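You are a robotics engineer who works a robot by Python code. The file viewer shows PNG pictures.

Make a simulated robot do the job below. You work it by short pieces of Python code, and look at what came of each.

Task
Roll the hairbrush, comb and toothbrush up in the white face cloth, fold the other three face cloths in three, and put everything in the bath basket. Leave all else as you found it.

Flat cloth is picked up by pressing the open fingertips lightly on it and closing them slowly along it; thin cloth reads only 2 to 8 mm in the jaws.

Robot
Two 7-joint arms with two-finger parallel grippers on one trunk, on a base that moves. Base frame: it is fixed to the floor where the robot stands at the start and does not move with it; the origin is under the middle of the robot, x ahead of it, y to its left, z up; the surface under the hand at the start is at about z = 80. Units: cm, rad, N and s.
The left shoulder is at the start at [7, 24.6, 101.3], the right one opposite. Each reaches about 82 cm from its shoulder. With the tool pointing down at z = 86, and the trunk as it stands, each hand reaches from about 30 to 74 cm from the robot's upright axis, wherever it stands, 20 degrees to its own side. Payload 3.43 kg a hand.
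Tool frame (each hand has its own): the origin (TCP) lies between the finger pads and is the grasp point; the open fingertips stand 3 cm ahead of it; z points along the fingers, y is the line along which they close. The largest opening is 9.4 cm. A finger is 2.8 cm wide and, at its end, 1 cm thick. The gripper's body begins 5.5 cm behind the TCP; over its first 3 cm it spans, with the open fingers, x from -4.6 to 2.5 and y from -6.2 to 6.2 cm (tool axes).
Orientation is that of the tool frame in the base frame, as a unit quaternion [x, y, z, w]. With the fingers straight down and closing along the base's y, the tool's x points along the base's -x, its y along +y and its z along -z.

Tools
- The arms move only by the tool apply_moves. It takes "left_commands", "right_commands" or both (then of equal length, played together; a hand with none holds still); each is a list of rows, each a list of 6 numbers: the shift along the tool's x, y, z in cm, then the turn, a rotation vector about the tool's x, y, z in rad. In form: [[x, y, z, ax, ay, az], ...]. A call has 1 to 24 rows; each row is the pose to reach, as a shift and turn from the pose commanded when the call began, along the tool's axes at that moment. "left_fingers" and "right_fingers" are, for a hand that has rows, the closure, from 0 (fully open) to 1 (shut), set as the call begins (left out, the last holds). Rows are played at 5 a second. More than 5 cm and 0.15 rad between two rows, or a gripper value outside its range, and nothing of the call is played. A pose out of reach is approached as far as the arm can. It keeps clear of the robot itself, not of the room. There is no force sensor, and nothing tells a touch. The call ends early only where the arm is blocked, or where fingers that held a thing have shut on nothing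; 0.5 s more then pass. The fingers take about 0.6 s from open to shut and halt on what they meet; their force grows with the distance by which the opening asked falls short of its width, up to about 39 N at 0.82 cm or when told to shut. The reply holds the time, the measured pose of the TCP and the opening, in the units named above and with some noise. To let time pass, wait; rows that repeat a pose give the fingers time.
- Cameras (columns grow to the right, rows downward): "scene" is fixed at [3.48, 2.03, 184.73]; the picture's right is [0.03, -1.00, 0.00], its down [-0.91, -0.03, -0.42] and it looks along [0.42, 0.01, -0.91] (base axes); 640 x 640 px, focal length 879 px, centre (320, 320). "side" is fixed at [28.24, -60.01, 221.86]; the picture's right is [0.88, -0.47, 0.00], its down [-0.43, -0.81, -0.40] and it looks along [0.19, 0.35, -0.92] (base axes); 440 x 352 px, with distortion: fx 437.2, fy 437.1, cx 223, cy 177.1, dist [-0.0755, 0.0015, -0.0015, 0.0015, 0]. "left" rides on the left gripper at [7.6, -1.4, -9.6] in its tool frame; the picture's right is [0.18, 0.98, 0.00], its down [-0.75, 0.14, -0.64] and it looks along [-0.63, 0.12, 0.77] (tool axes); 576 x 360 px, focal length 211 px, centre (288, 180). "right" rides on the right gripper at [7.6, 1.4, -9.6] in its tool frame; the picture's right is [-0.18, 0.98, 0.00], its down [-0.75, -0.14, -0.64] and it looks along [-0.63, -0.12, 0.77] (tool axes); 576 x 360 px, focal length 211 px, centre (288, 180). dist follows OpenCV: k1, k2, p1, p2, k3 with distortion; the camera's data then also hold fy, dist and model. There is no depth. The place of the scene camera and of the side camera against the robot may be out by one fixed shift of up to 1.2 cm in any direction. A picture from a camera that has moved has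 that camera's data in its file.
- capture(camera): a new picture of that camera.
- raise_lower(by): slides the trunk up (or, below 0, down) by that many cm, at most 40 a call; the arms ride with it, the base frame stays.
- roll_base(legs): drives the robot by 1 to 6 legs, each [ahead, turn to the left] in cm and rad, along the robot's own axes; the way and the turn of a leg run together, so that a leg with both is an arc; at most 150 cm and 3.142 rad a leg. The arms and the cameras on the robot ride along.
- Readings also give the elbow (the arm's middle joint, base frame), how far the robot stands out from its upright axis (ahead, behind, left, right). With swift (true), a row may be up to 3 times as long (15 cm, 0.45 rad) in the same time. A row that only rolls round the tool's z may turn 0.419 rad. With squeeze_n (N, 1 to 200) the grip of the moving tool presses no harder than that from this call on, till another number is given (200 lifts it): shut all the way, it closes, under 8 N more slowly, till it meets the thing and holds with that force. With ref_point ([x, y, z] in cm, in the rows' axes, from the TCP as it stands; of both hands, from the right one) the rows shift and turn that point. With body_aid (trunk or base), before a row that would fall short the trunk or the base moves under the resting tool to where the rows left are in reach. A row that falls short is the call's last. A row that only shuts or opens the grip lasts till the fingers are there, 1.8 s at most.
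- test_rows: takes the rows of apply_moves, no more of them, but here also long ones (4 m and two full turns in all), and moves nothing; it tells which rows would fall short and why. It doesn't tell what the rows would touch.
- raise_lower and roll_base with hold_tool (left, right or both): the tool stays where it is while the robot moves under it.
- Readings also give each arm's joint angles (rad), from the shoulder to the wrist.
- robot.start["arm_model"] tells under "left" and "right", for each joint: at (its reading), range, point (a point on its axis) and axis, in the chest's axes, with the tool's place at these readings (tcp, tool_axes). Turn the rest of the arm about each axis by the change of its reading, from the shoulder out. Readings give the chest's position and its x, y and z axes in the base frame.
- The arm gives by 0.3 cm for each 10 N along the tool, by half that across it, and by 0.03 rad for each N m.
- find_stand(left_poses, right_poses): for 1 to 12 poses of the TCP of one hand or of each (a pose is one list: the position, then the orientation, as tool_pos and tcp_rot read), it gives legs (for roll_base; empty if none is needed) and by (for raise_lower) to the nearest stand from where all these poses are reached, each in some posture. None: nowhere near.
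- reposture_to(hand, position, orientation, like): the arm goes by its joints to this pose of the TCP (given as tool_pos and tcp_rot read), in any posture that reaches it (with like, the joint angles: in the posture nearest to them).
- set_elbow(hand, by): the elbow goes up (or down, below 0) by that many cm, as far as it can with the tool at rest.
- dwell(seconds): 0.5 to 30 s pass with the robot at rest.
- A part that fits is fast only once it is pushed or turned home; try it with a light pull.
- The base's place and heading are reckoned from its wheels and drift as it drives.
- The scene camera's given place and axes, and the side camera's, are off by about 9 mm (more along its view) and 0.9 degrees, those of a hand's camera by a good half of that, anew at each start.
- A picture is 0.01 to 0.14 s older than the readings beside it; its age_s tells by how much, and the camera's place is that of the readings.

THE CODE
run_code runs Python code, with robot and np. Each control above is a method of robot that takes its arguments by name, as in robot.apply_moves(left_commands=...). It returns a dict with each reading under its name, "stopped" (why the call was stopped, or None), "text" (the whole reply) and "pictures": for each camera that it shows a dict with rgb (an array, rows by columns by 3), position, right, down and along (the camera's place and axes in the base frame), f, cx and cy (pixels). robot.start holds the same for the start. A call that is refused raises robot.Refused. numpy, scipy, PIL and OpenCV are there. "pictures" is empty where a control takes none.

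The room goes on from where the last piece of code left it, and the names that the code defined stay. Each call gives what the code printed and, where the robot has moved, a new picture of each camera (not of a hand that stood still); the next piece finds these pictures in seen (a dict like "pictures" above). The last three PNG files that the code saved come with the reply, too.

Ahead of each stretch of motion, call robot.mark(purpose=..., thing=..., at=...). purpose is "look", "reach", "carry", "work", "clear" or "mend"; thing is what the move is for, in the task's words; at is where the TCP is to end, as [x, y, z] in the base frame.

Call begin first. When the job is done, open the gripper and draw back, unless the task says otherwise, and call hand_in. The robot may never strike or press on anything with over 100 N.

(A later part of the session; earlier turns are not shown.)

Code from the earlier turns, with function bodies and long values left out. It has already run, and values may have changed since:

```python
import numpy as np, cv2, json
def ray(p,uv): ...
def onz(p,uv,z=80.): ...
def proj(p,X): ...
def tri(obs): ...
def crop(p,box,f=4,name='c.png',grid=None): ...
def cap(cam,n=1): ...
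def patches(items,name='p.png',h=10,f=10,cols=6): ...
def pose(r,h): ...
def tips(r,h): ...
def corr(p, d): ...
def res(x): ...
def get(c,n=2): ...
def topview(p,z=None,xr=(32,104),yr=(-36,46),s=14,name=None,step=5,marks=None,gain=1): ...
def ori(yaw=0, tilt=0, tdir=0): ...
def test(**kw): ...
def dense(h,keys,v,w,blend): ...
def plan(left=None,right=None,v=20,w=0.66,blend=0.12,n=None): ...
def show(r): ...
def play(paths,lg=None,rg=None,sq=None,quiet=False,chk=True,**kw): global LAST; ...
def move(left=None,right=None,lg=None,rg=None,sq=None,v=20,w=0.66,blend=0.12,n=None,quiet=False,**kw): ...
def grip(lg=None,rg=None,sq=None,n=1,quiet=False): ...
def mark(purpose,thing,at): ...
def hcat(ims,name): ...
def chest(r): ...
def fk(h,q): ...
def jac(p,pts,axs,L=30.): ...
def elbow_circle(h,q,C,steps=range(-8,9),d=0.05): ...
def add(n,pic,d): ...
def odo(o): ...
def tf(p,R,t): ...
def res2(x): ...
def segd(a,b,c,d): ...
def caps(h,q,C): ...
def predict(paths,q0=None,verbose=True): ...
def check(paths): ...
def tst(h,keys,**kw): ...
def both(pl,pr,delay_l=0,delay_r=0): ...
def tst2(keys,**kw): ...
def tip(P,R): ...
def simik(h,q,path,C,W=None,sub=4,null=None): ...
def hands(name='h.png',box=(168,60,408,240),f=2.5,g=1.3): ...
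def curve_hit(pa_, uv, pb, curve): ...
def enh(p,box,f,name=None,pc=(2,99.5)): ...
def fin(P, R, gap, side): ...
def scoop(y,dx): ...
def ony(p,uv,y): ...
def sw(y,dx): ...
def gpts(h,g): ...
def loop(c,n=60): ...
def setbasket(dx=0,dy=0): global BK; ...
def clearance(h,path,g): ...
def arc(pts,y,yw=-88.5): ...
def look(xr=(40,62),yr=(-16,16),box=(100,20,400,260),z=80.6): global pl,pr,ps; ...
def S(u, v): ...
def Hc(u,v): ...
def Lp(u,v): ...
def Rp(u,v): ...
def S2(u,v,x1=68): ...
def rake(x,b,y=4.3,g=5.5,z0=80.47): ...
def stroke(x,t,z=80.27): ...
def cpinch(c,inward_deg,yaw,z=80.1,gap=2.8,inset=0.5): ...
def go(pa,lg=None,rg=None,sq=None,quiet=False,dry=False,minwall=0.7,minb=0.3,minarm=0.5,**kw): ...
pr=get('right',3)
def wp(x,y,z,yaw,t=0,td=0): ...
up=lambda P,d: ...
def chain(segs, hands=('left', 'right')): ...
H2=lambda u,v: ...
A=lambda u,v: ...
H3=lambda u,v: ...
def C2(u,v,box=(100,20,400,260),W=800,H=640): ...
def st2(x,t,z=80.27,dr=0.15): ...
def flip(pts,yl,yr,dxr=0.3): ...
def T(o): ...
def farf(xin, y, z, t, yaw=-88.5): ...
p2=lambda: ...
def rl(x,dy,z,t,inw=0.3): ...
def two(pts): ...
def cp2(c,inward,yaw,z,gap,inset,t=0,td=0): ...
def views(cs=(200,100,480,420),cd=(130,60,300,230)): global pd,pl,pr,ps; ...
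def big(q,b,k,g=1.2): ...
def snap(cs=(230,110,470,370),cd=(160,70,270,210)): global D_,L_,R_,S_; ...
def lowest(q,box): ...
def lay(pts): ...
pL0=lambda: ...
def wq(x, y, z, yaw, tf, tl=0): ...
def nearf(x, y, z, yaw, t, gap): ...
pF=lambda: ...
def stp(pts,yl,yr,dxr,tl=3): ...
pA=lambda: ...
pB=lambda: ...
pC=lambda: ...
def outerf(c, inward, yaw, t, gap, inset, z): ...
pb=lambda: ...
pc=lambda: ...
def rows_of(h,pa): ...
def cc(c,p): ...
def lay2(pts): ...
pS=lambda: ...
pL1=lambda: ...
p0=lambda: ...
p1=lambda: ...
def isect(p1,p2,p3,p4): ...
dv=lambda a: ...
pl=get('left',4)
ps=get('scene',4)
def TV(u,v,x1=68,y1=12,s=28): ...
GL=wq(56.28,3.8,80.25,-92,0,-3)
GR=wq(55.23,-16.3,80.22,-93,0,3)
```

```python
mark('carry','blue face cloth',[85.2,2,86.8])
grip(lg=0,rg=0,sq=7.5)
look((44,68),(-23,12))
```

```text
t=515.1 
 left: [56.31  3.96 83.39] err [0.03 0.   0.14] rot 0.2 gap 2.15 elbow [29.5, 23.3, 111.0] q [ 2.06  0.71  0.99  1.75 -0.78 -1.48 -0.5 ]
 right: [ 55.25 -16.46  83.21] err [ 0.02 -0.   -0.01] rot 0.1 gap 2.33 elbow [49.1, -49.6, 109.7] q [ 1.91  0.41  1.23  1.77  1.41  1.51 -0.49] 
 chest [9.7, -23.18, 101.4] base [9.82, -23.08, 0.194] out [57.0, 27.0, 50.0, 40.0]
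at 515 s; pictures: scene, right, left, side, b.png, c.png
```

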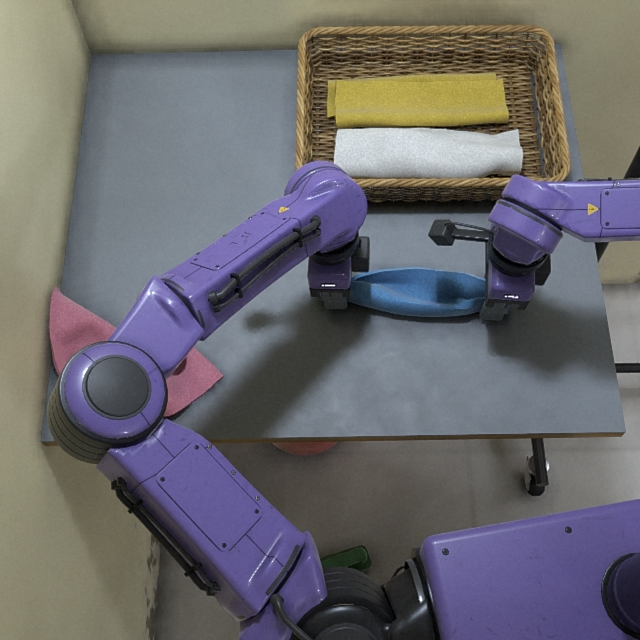

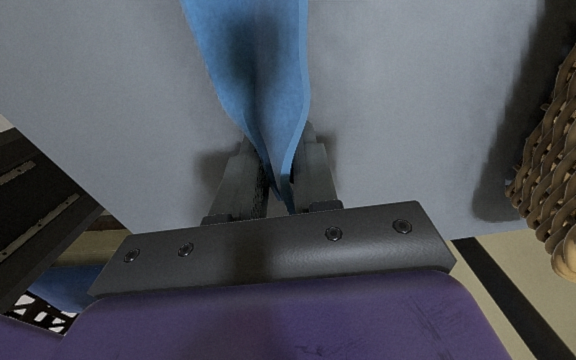

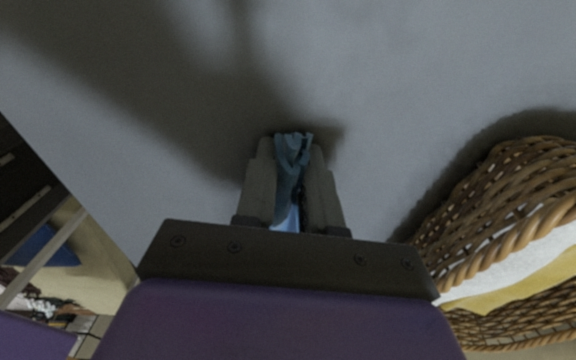

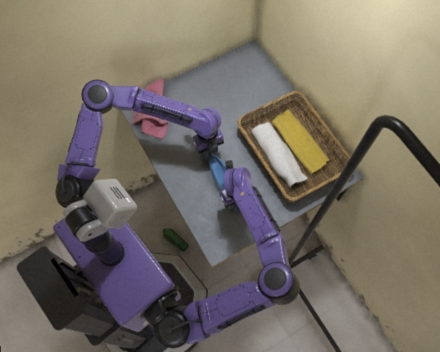

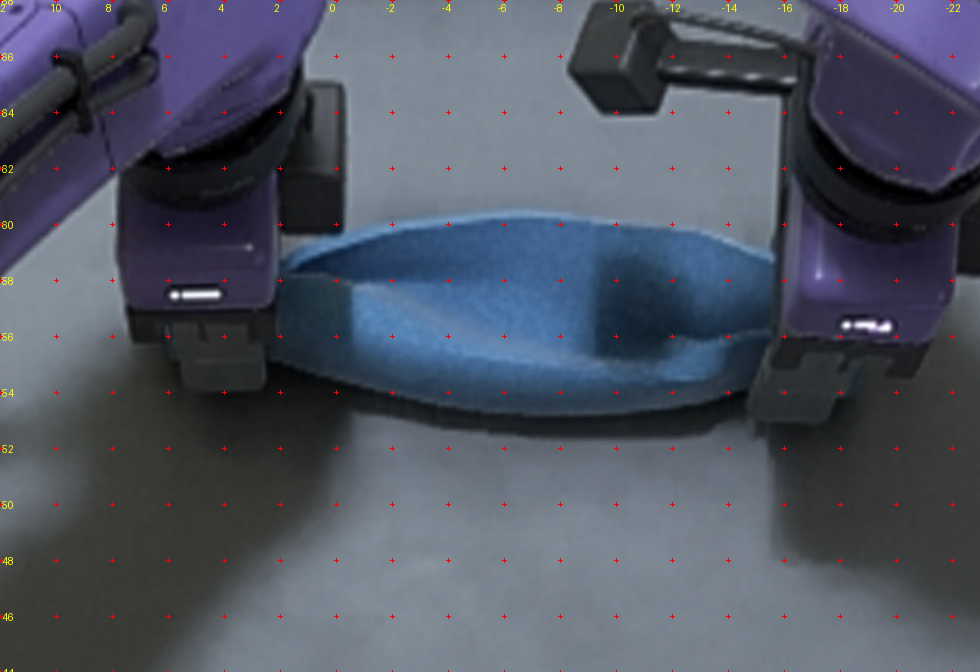

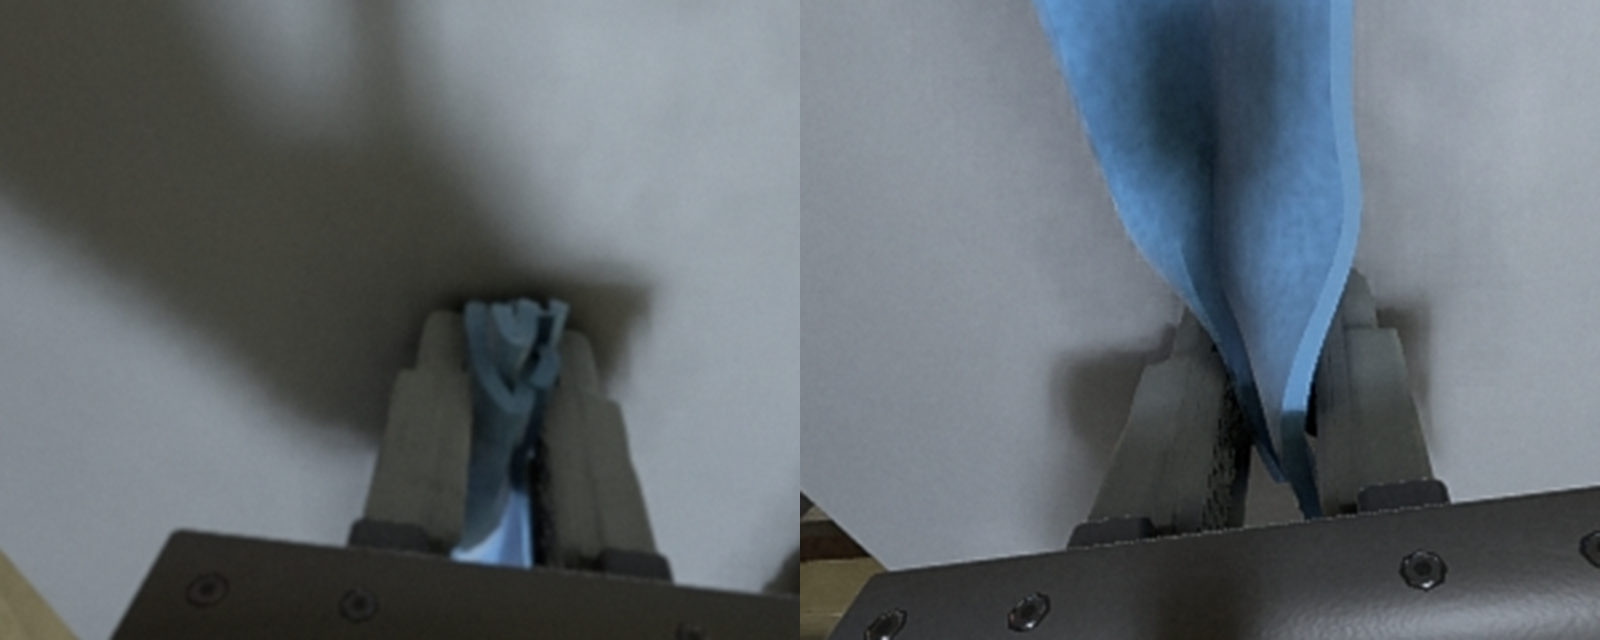

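```python
def stp2(pts,yl,yr,tl=3): # x,dy,z,tilt,dx of the right hand,yaw
    return [wq(x,yl+dy,z,yw,t,-tl) for x,dy,z,t,dx,yw in pts],[wq(x+dx,yr+dy,z,yw,t,tl) for x,dy,z,t,dx,yw in pts]
pA=lambda:plan(*stp2([(56.5,0,83,1,-1.0,-92.5),(59,-0.6,88,6,-0.7,-92)],3.8,-16.3),v=11)
pB=lambda:plan(*stp2([(66,-1.3,90.8,14,-0.2,-90.5),(77,-1.9,91,26,0.3,-89),(84,-2.0,90,35,0.5,-88.5),(86.5,-2.0,87,35.5,0.5,-88.5)],3.8,-16.3),v=15)
pC=lambda:plan(*stp2([(86.8,-2.0,84.0,35,0.5,-88.5)],3.8,-16.3),v=6)
go(chain([pA,pB,pC]),lg=2.4,rg=2.4,dry=True)
go(pA(),lg=0,rg=0,sq=12)
look((48,72),(-23,12))
```

```text
rows 23 elbow-wall 9.3 arms 5.9 | left basket 3.8 walls 11.2 body-table 4.8 | right basket 2.4 walls 11.4 body-table 4.8 
rows 6 elbow-wall 9.3 arms 6.0 | left basket 8.1 walls 25.4 body-table 4.8 | right basket 9.5 walls 37.4 body-table 4.8 
t=516.8 
 left: [58.73  3.33 91.07] err [ 0.04 -0.03  0.09] rot 0.1 gap 1.78 elbow [28.8, 22.6, 113.4] q [ 2.15  0.69  1.07  1.69 -0.7  -1.57 -0.48]
 right: [ 58.03 -17.07  90.92] err [ 0.04 -0.01 -0.06] rot 0.2 gap 1.81 elbow [47.5, -50.3, 113.6] q [ 2.06  0.43  1.26  1.72  1.42  1.61 -0.61] 
 chest [9.72, -23.18, 101.38] base [9.82, -23.08, 0.194] out [58.0, 27.0, 49.0, 41.0]
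at 517 s; pictures: scene, right, left, side, b.png, c.png
```

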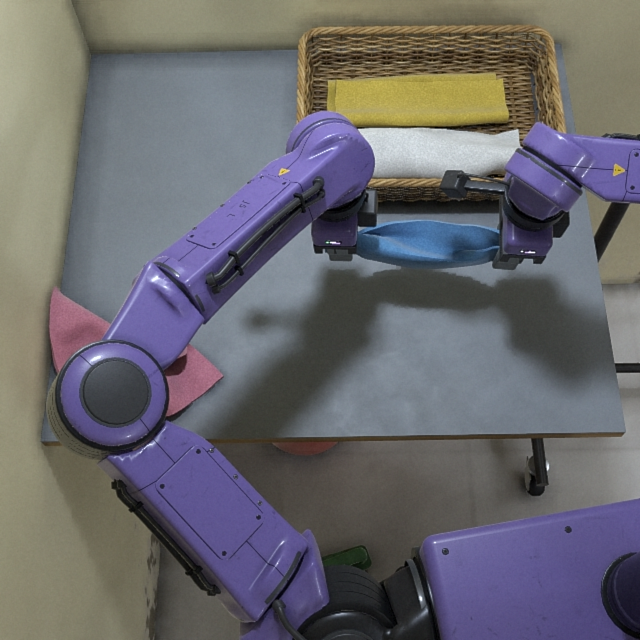

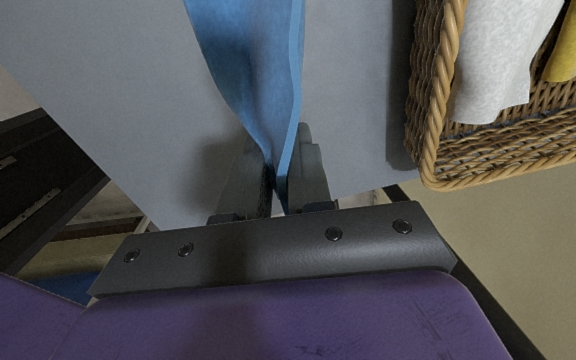

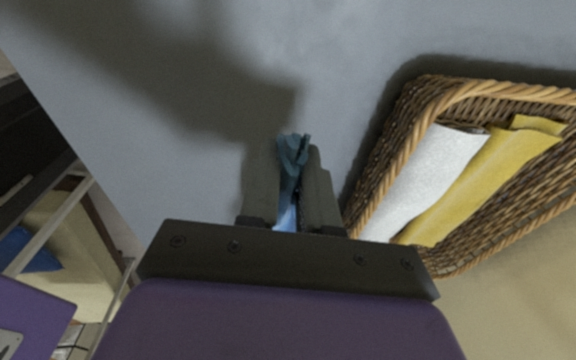

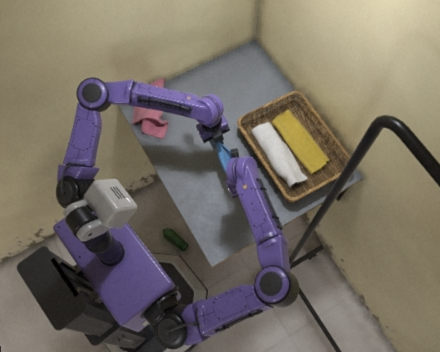

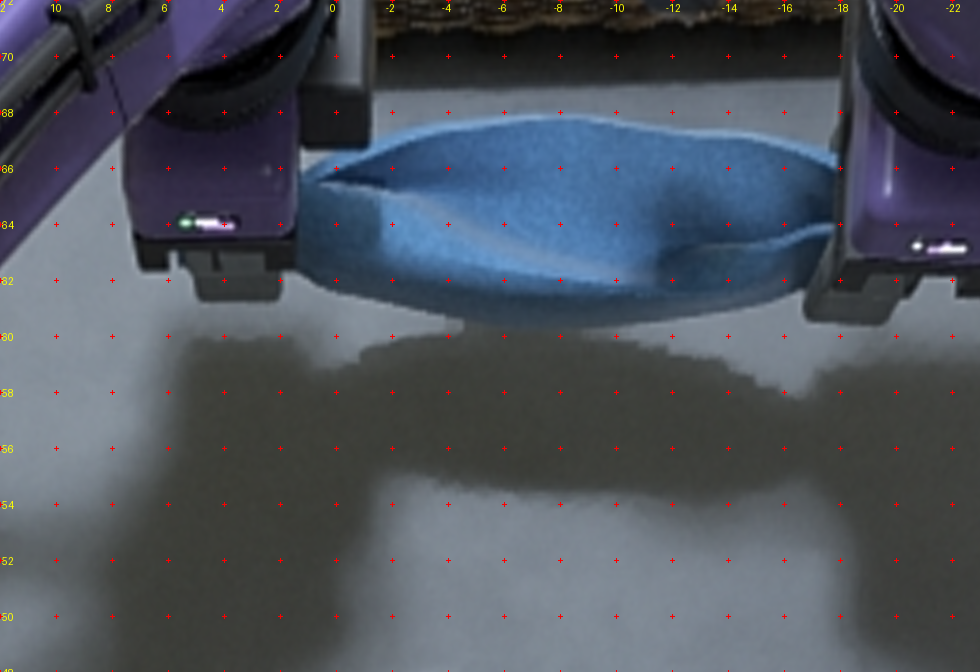

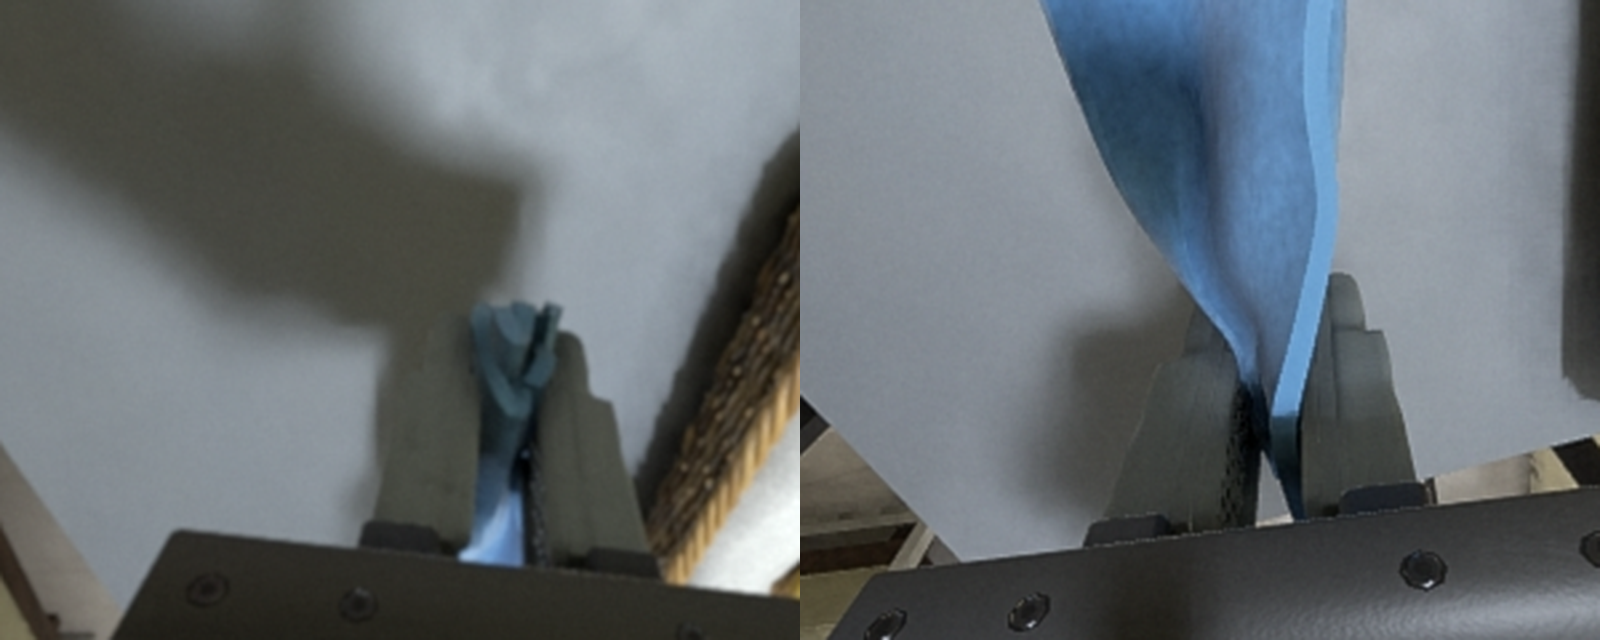

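```python
topview(ps,z=82,xr=(70,100),yr=(-27,11),s=30,step=2).save('b.png')
print([onz(ps,uv,82).round(1) for uv in ((335,127),(335,80),(508,124),(503,78))])
```

```text
[array([82.3,  4.8, 82. ]), array([90.9,  5.1, 82. ]), array([ 83.3, -19.8,  82. ]), array([ 91.7, -19.6,  82. ])]
at 517 s; pictures: b.png
```

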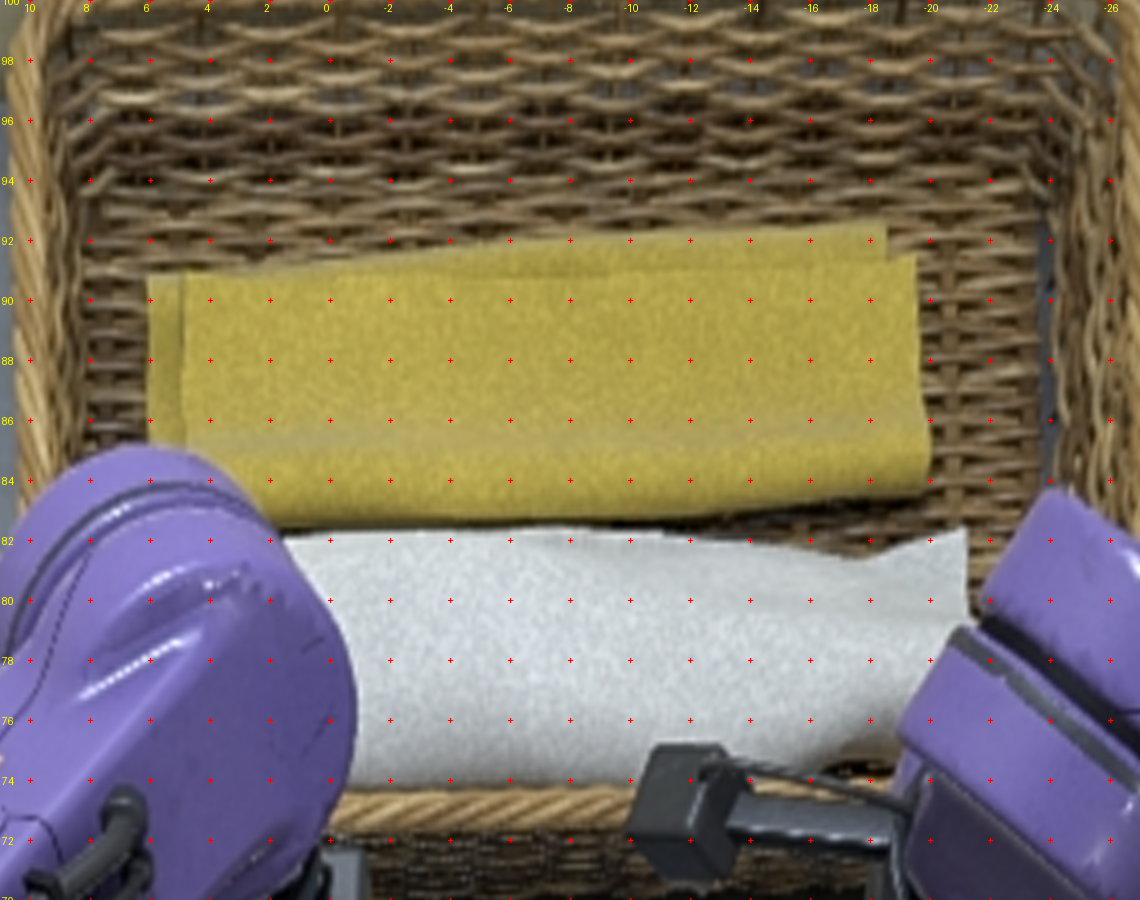

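```python
def stp3(pts,yl,yr,tl=3): # x,dy,z,left tilt,right tilt,dx of the right hand,yaw
    return [wq(x,yl+dy,z,yw,t,-tl) for x,dy,z,t,tr,dx,yw in pts],[wq(x+dx,yr+dy,z,yw,tr,tl) for x,dy,z,t,tr,dx,yw in pts]
pB=lambda:plan(*stp3([(66,-1.1,90.8,14,12,-0.2,-90.5),(77,-1.5,91,26,20,0.3,-89),(84,-1.7,90,35,25,0.4,-88.5),(86.5,-1.7,87,35.5,25,0.4,-88.5)],3.8,-16.3),v=15)
pC=lambda:plan(*stp3([(86.8,-1.7,83.9,35,24,0.4,-88.5)],3.8,-16.3),v=6)
ch=chain([pB,pC]);go(ch,dry=True);predict(ch)
go(pB(),quiet=True);go(pC())
look((70,100),(-27,11),z=83)
```

```text
rows 17 elbow-wall 10.2 arms 6.0 | left basket 3.8 walls 11.4 body-table 5.7 | right basket 3.7 walls 11.6 body-table 6.5 
rows 17 wall 10.2 arms 6.0 wrist-cam low 87.7 body
  left end q [ 1.64 -0.01  1.26  0.35 -1.01 -1.07 -1.1 ] elbow [ 40.65   5.03 102.38] margin 0.31 j4 min|j6| 1.07 err 0.00
  right end q [ 1.67 -0.11  1.19  0.26  1.39  1.4  -1.41] elbow [ 48.14 -34.44 102.98] margin 0.14 j4 min|j6| 1.40 err 0.21
rows 12 elbow-wall 10.2 arms 6.0 | left basket 3.8 walls 11.7 body-table 8.8 | right basket 4.0 walls 11.9 body-table 9.6 
rows 5 elbow-wall 26.4 arms 6.5 | left basket 4.1 walls 11.5 body-table 5.8 | right basket 3.7 walls 11.6 body-table 6.6 
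t=522.2 
 left: [85.11  2.22 86.44] err [ 0.03 -0.03  0.09] rot 0.2 gap 1.66 elbow [40.6, 5.4, 102.7] q [ 1.65  0.    1.23  0.37 -0.98 -1.06 -1.1 ]
 right: [ 85.75 -18.25  86.44] err [-0.23 -0.1  -0.2 ] rot 0.4 gap 1.66 elbow [47.8, -33.7, 102.7] q [ 1.67 -0.14  1.05  0.21  1.54  1.39 -1.43] 
 chest [9.74, -23.16, 101.47] base [9.82, -23.08, 0.194] out [82.0, 27.0, 31.0, 31.0]
at 522 s; pictures: scene, right, left, side, b.png, c.png
```

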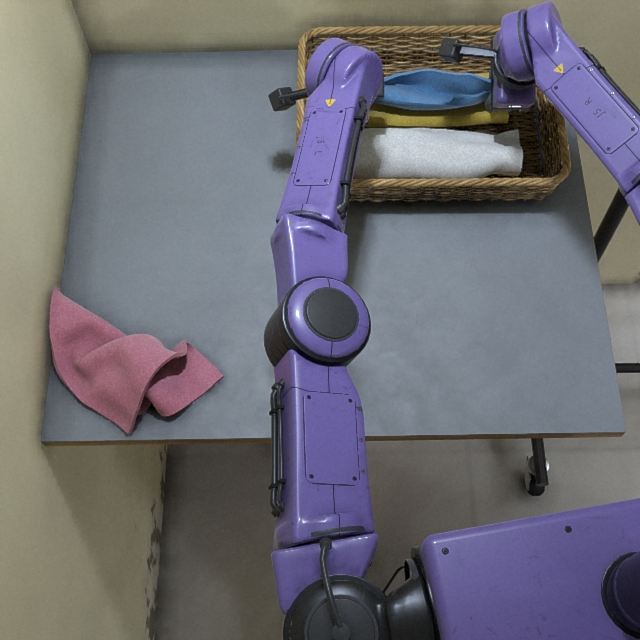

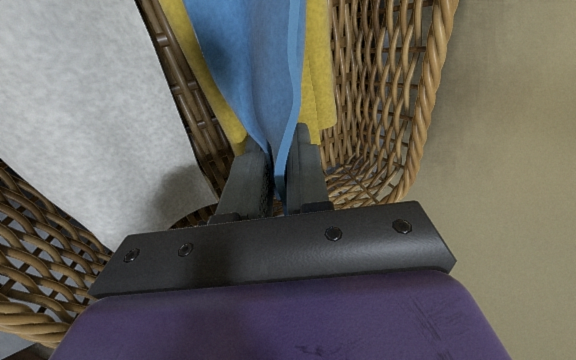

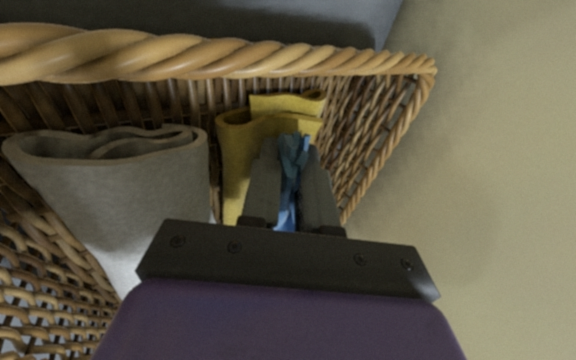

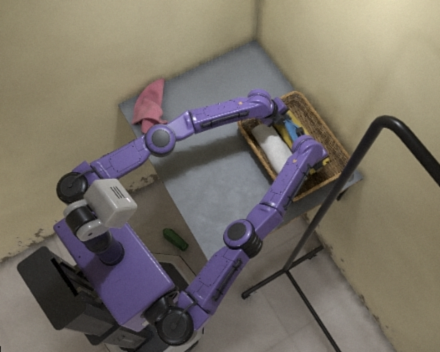

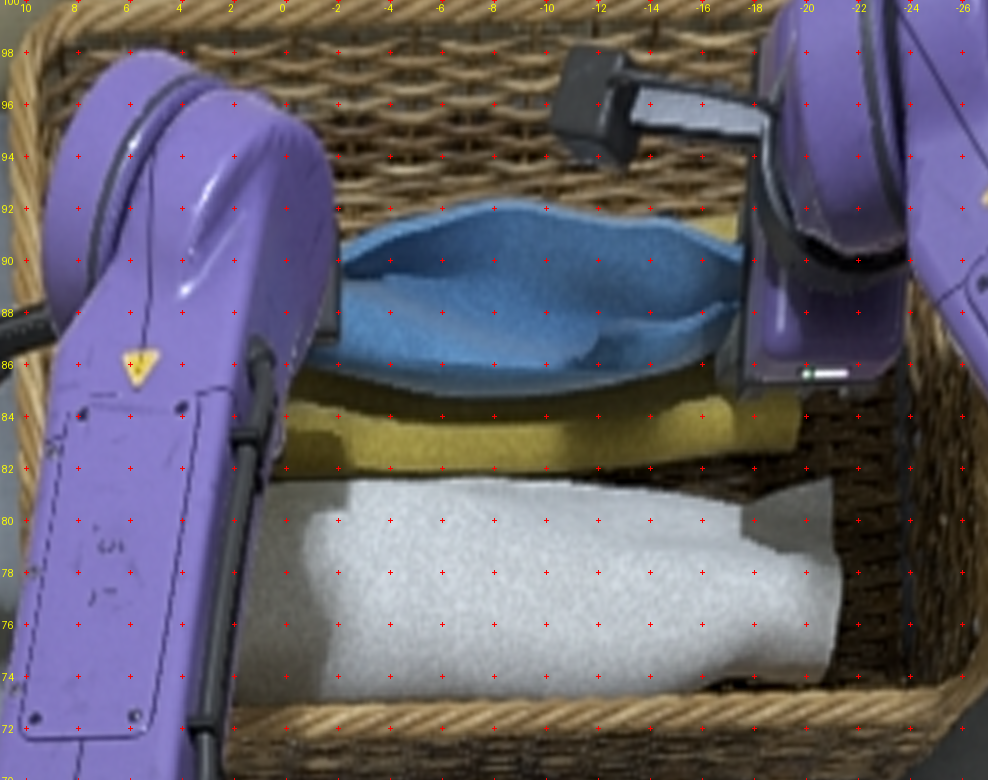

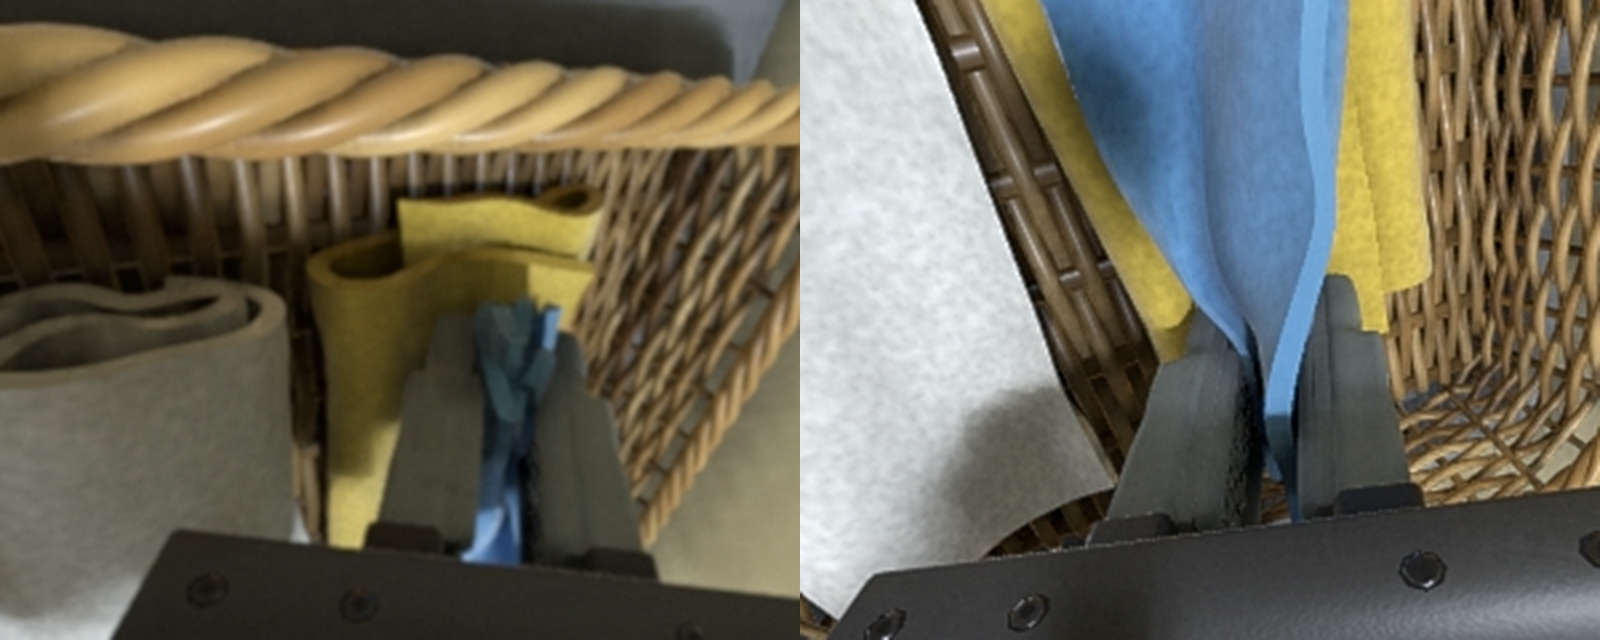

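```python
mark('clear','blue face cloth',[85.7,-18.2,87.5])
go(plan(right=[wq(87.0,-18.0,84.6,-88.5,26,3)],n=3),rg=6.5)
look((70,100),(-27,11),z=83)
```

```text
rows 3 elbow-wall 27.6 arms 6.4 | right basket 3.8 walls 9.5 body-table 5.7 
t=523.3 
 left: [85.11  2.22 86.44] err [ 0.03 -0.03  0.09] rot 0.2 gap 1.63 elbow [40.6, 5.4, 102.7] q [ 1.65  0.    1.23  0.37 -0.98 -1.06 -1.1 ]
 right: [ 85.7  -18.2   87.13] err [ 0.01 -0.05 -0.16] rot 0.4 gap 6.44 elbow [48.9, -36.7, 104.9] q [ 1.74 -0.04  1.06  0.46  1.49  1.32 -1.27] 
 chest [9.73, -23.17, 101.47] base [9.82, -23.08, 0.194] out [82.0, 27.0, 31.0, 31.0]
at 524 s; pictures: scene, right, side, b.png, c.png
```

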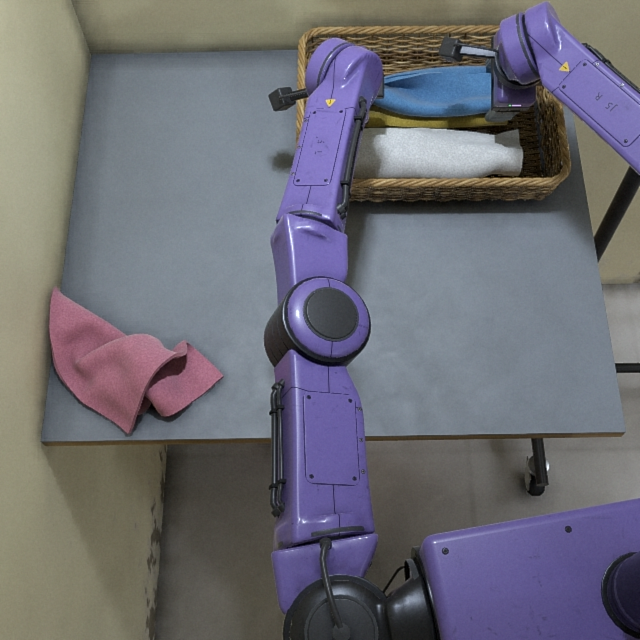

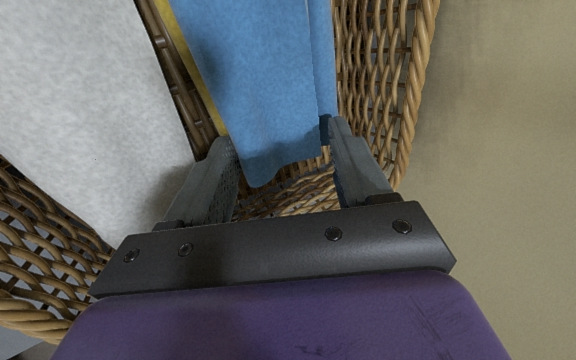

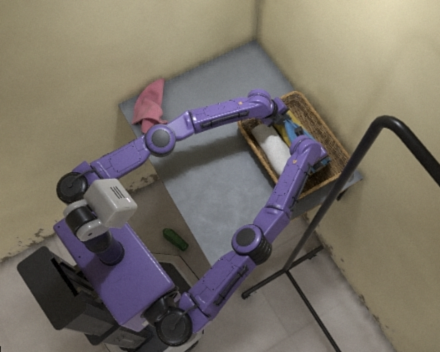

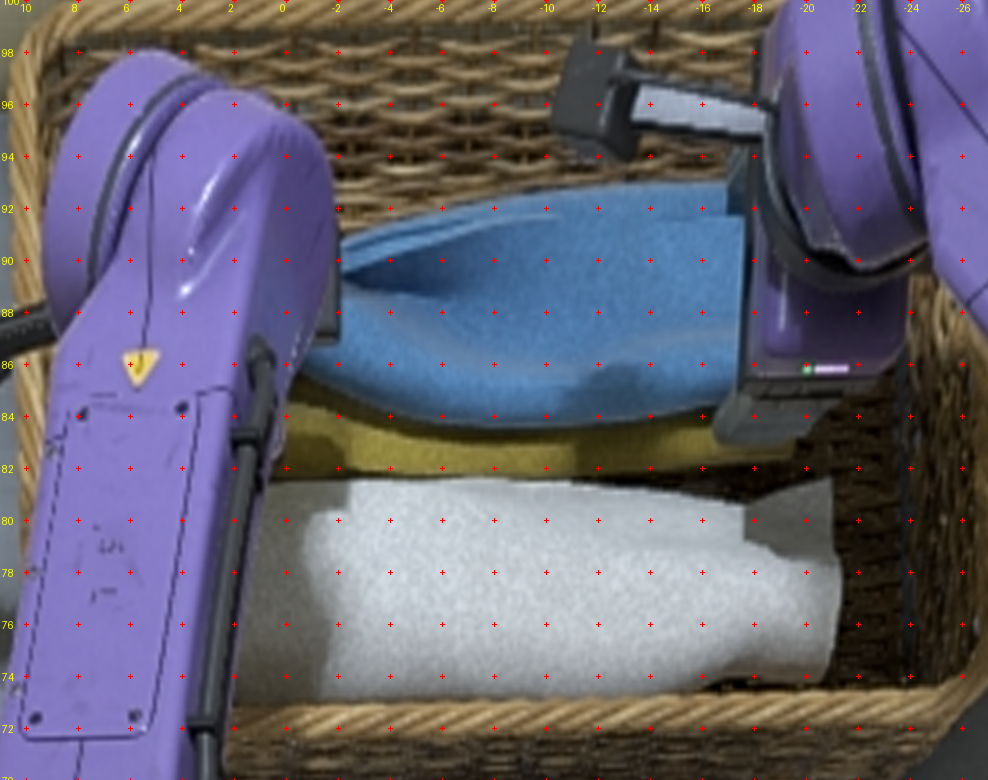

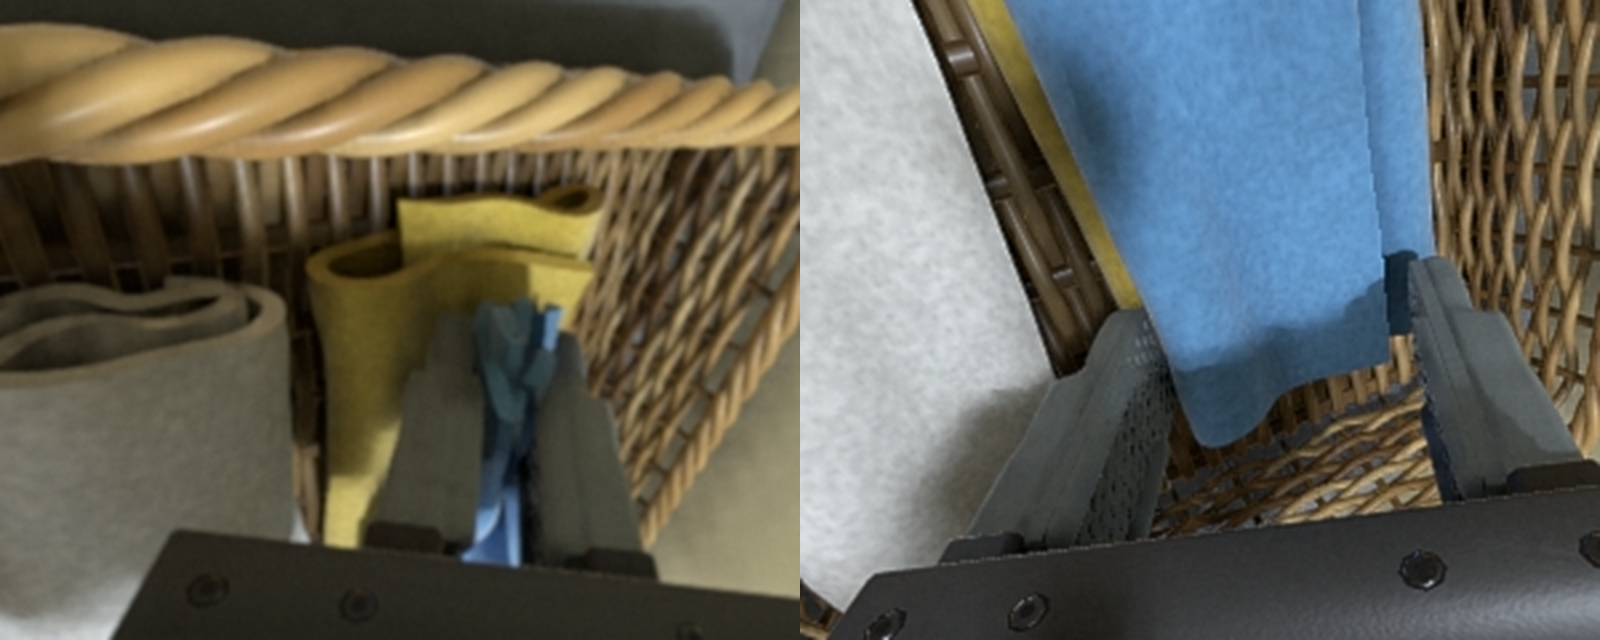

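```python
go(plan(left=[wq(86.6,2.1,85.2,-88.5,35.5,-3)],right=[wq(86.6,-18.1,85.8,-88.5,27,3)],n=3),lg=7.0,rg=8.3)
look((70,100),(-27,11),z=83)
```

```text
rows 3 elbow-wall 26.4 arms 6.4 | left basket 4.2 walls 9.3 body-table 4.6 | right basket 4.1 walls 9.0 body-table 6.0 
t=524.8 
 left: [84.87  2.3  87.75] err [0.01 0.05 0.11] rot 0.3 gap 7.03 elbow [40.4, 6.6, 103.8] q [ 1.69  0.04  1.21  0.46 -0.99 -1.05 -1.05]
 right: [ 85.24 -18.21  88.32] err [ 0.    0.04 -0.15] rot 0.3 gap 8.25 elbow [49.1, -38.2, 106.4] q [ 1.79  0.02  1.06  0.58  1.47  1.3  -1.2 ] 
 chest [9.71, -23.13, 101.47] base [9.82, -23.08, 0.194] out [84.0, 27.0, 31.0, 31.0]
at 525 s; pictures: scene, right, left, side, b.png, c.png
```

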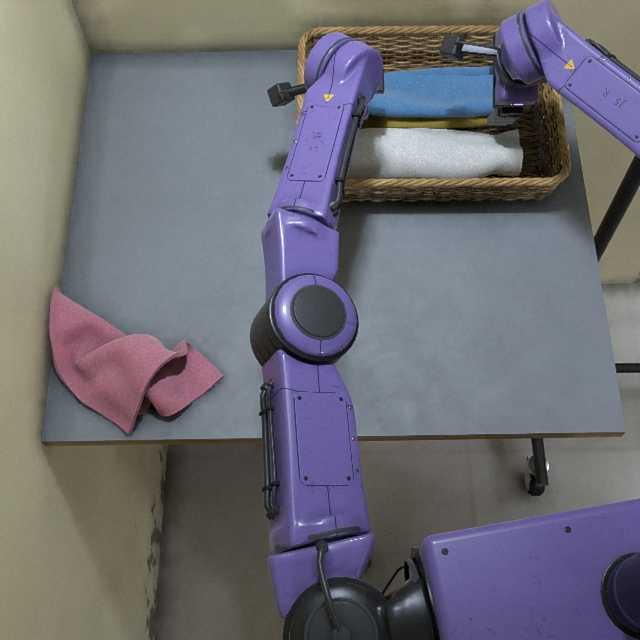

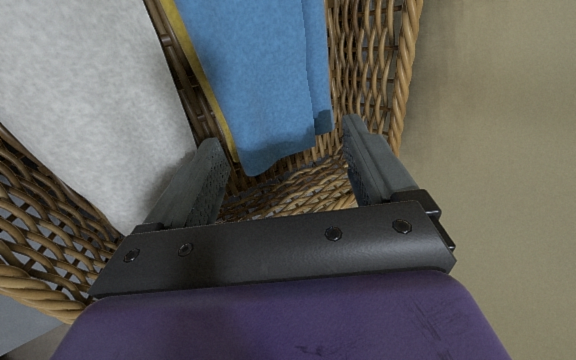

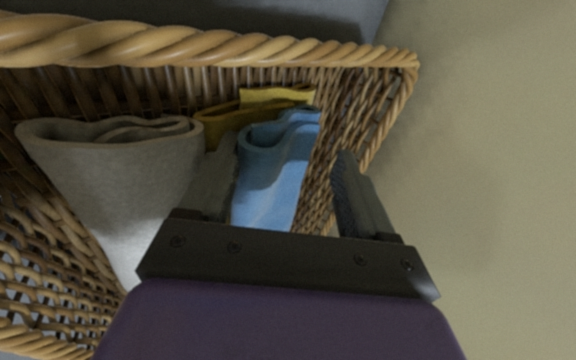

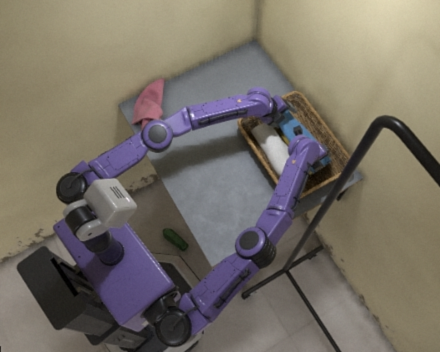

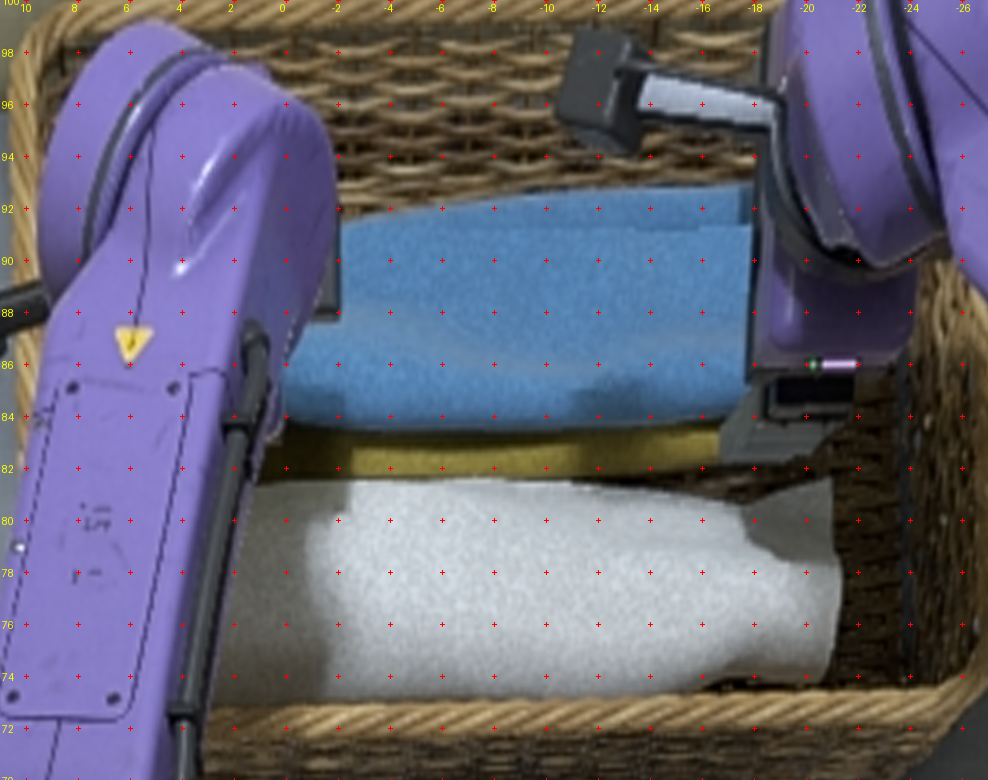

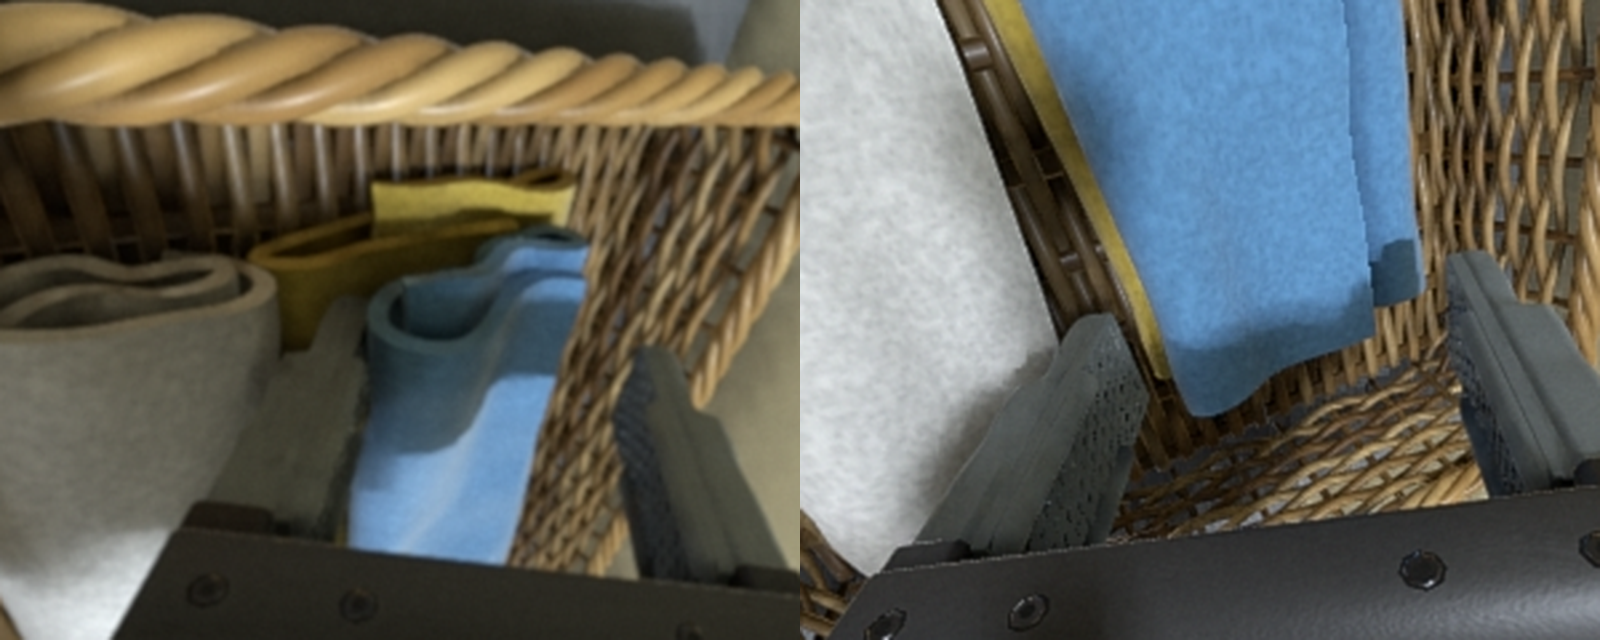

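```python
ps=get('scene',4);pd=get('side',4)
hcat([topview(ps,z=80.4,xr=(34,60),yr=(14,44),s=28,step=2,gain=1.25),topview(pd,z=80.4,xr=(34,60),yr=(14,44),s=28,step=2,gain=1.25)],'b.png')
big(ps,(35,275,235,445),6,1.3).save('a.png')
```

```text
at 525 s; pictures: b.png, a.png
```

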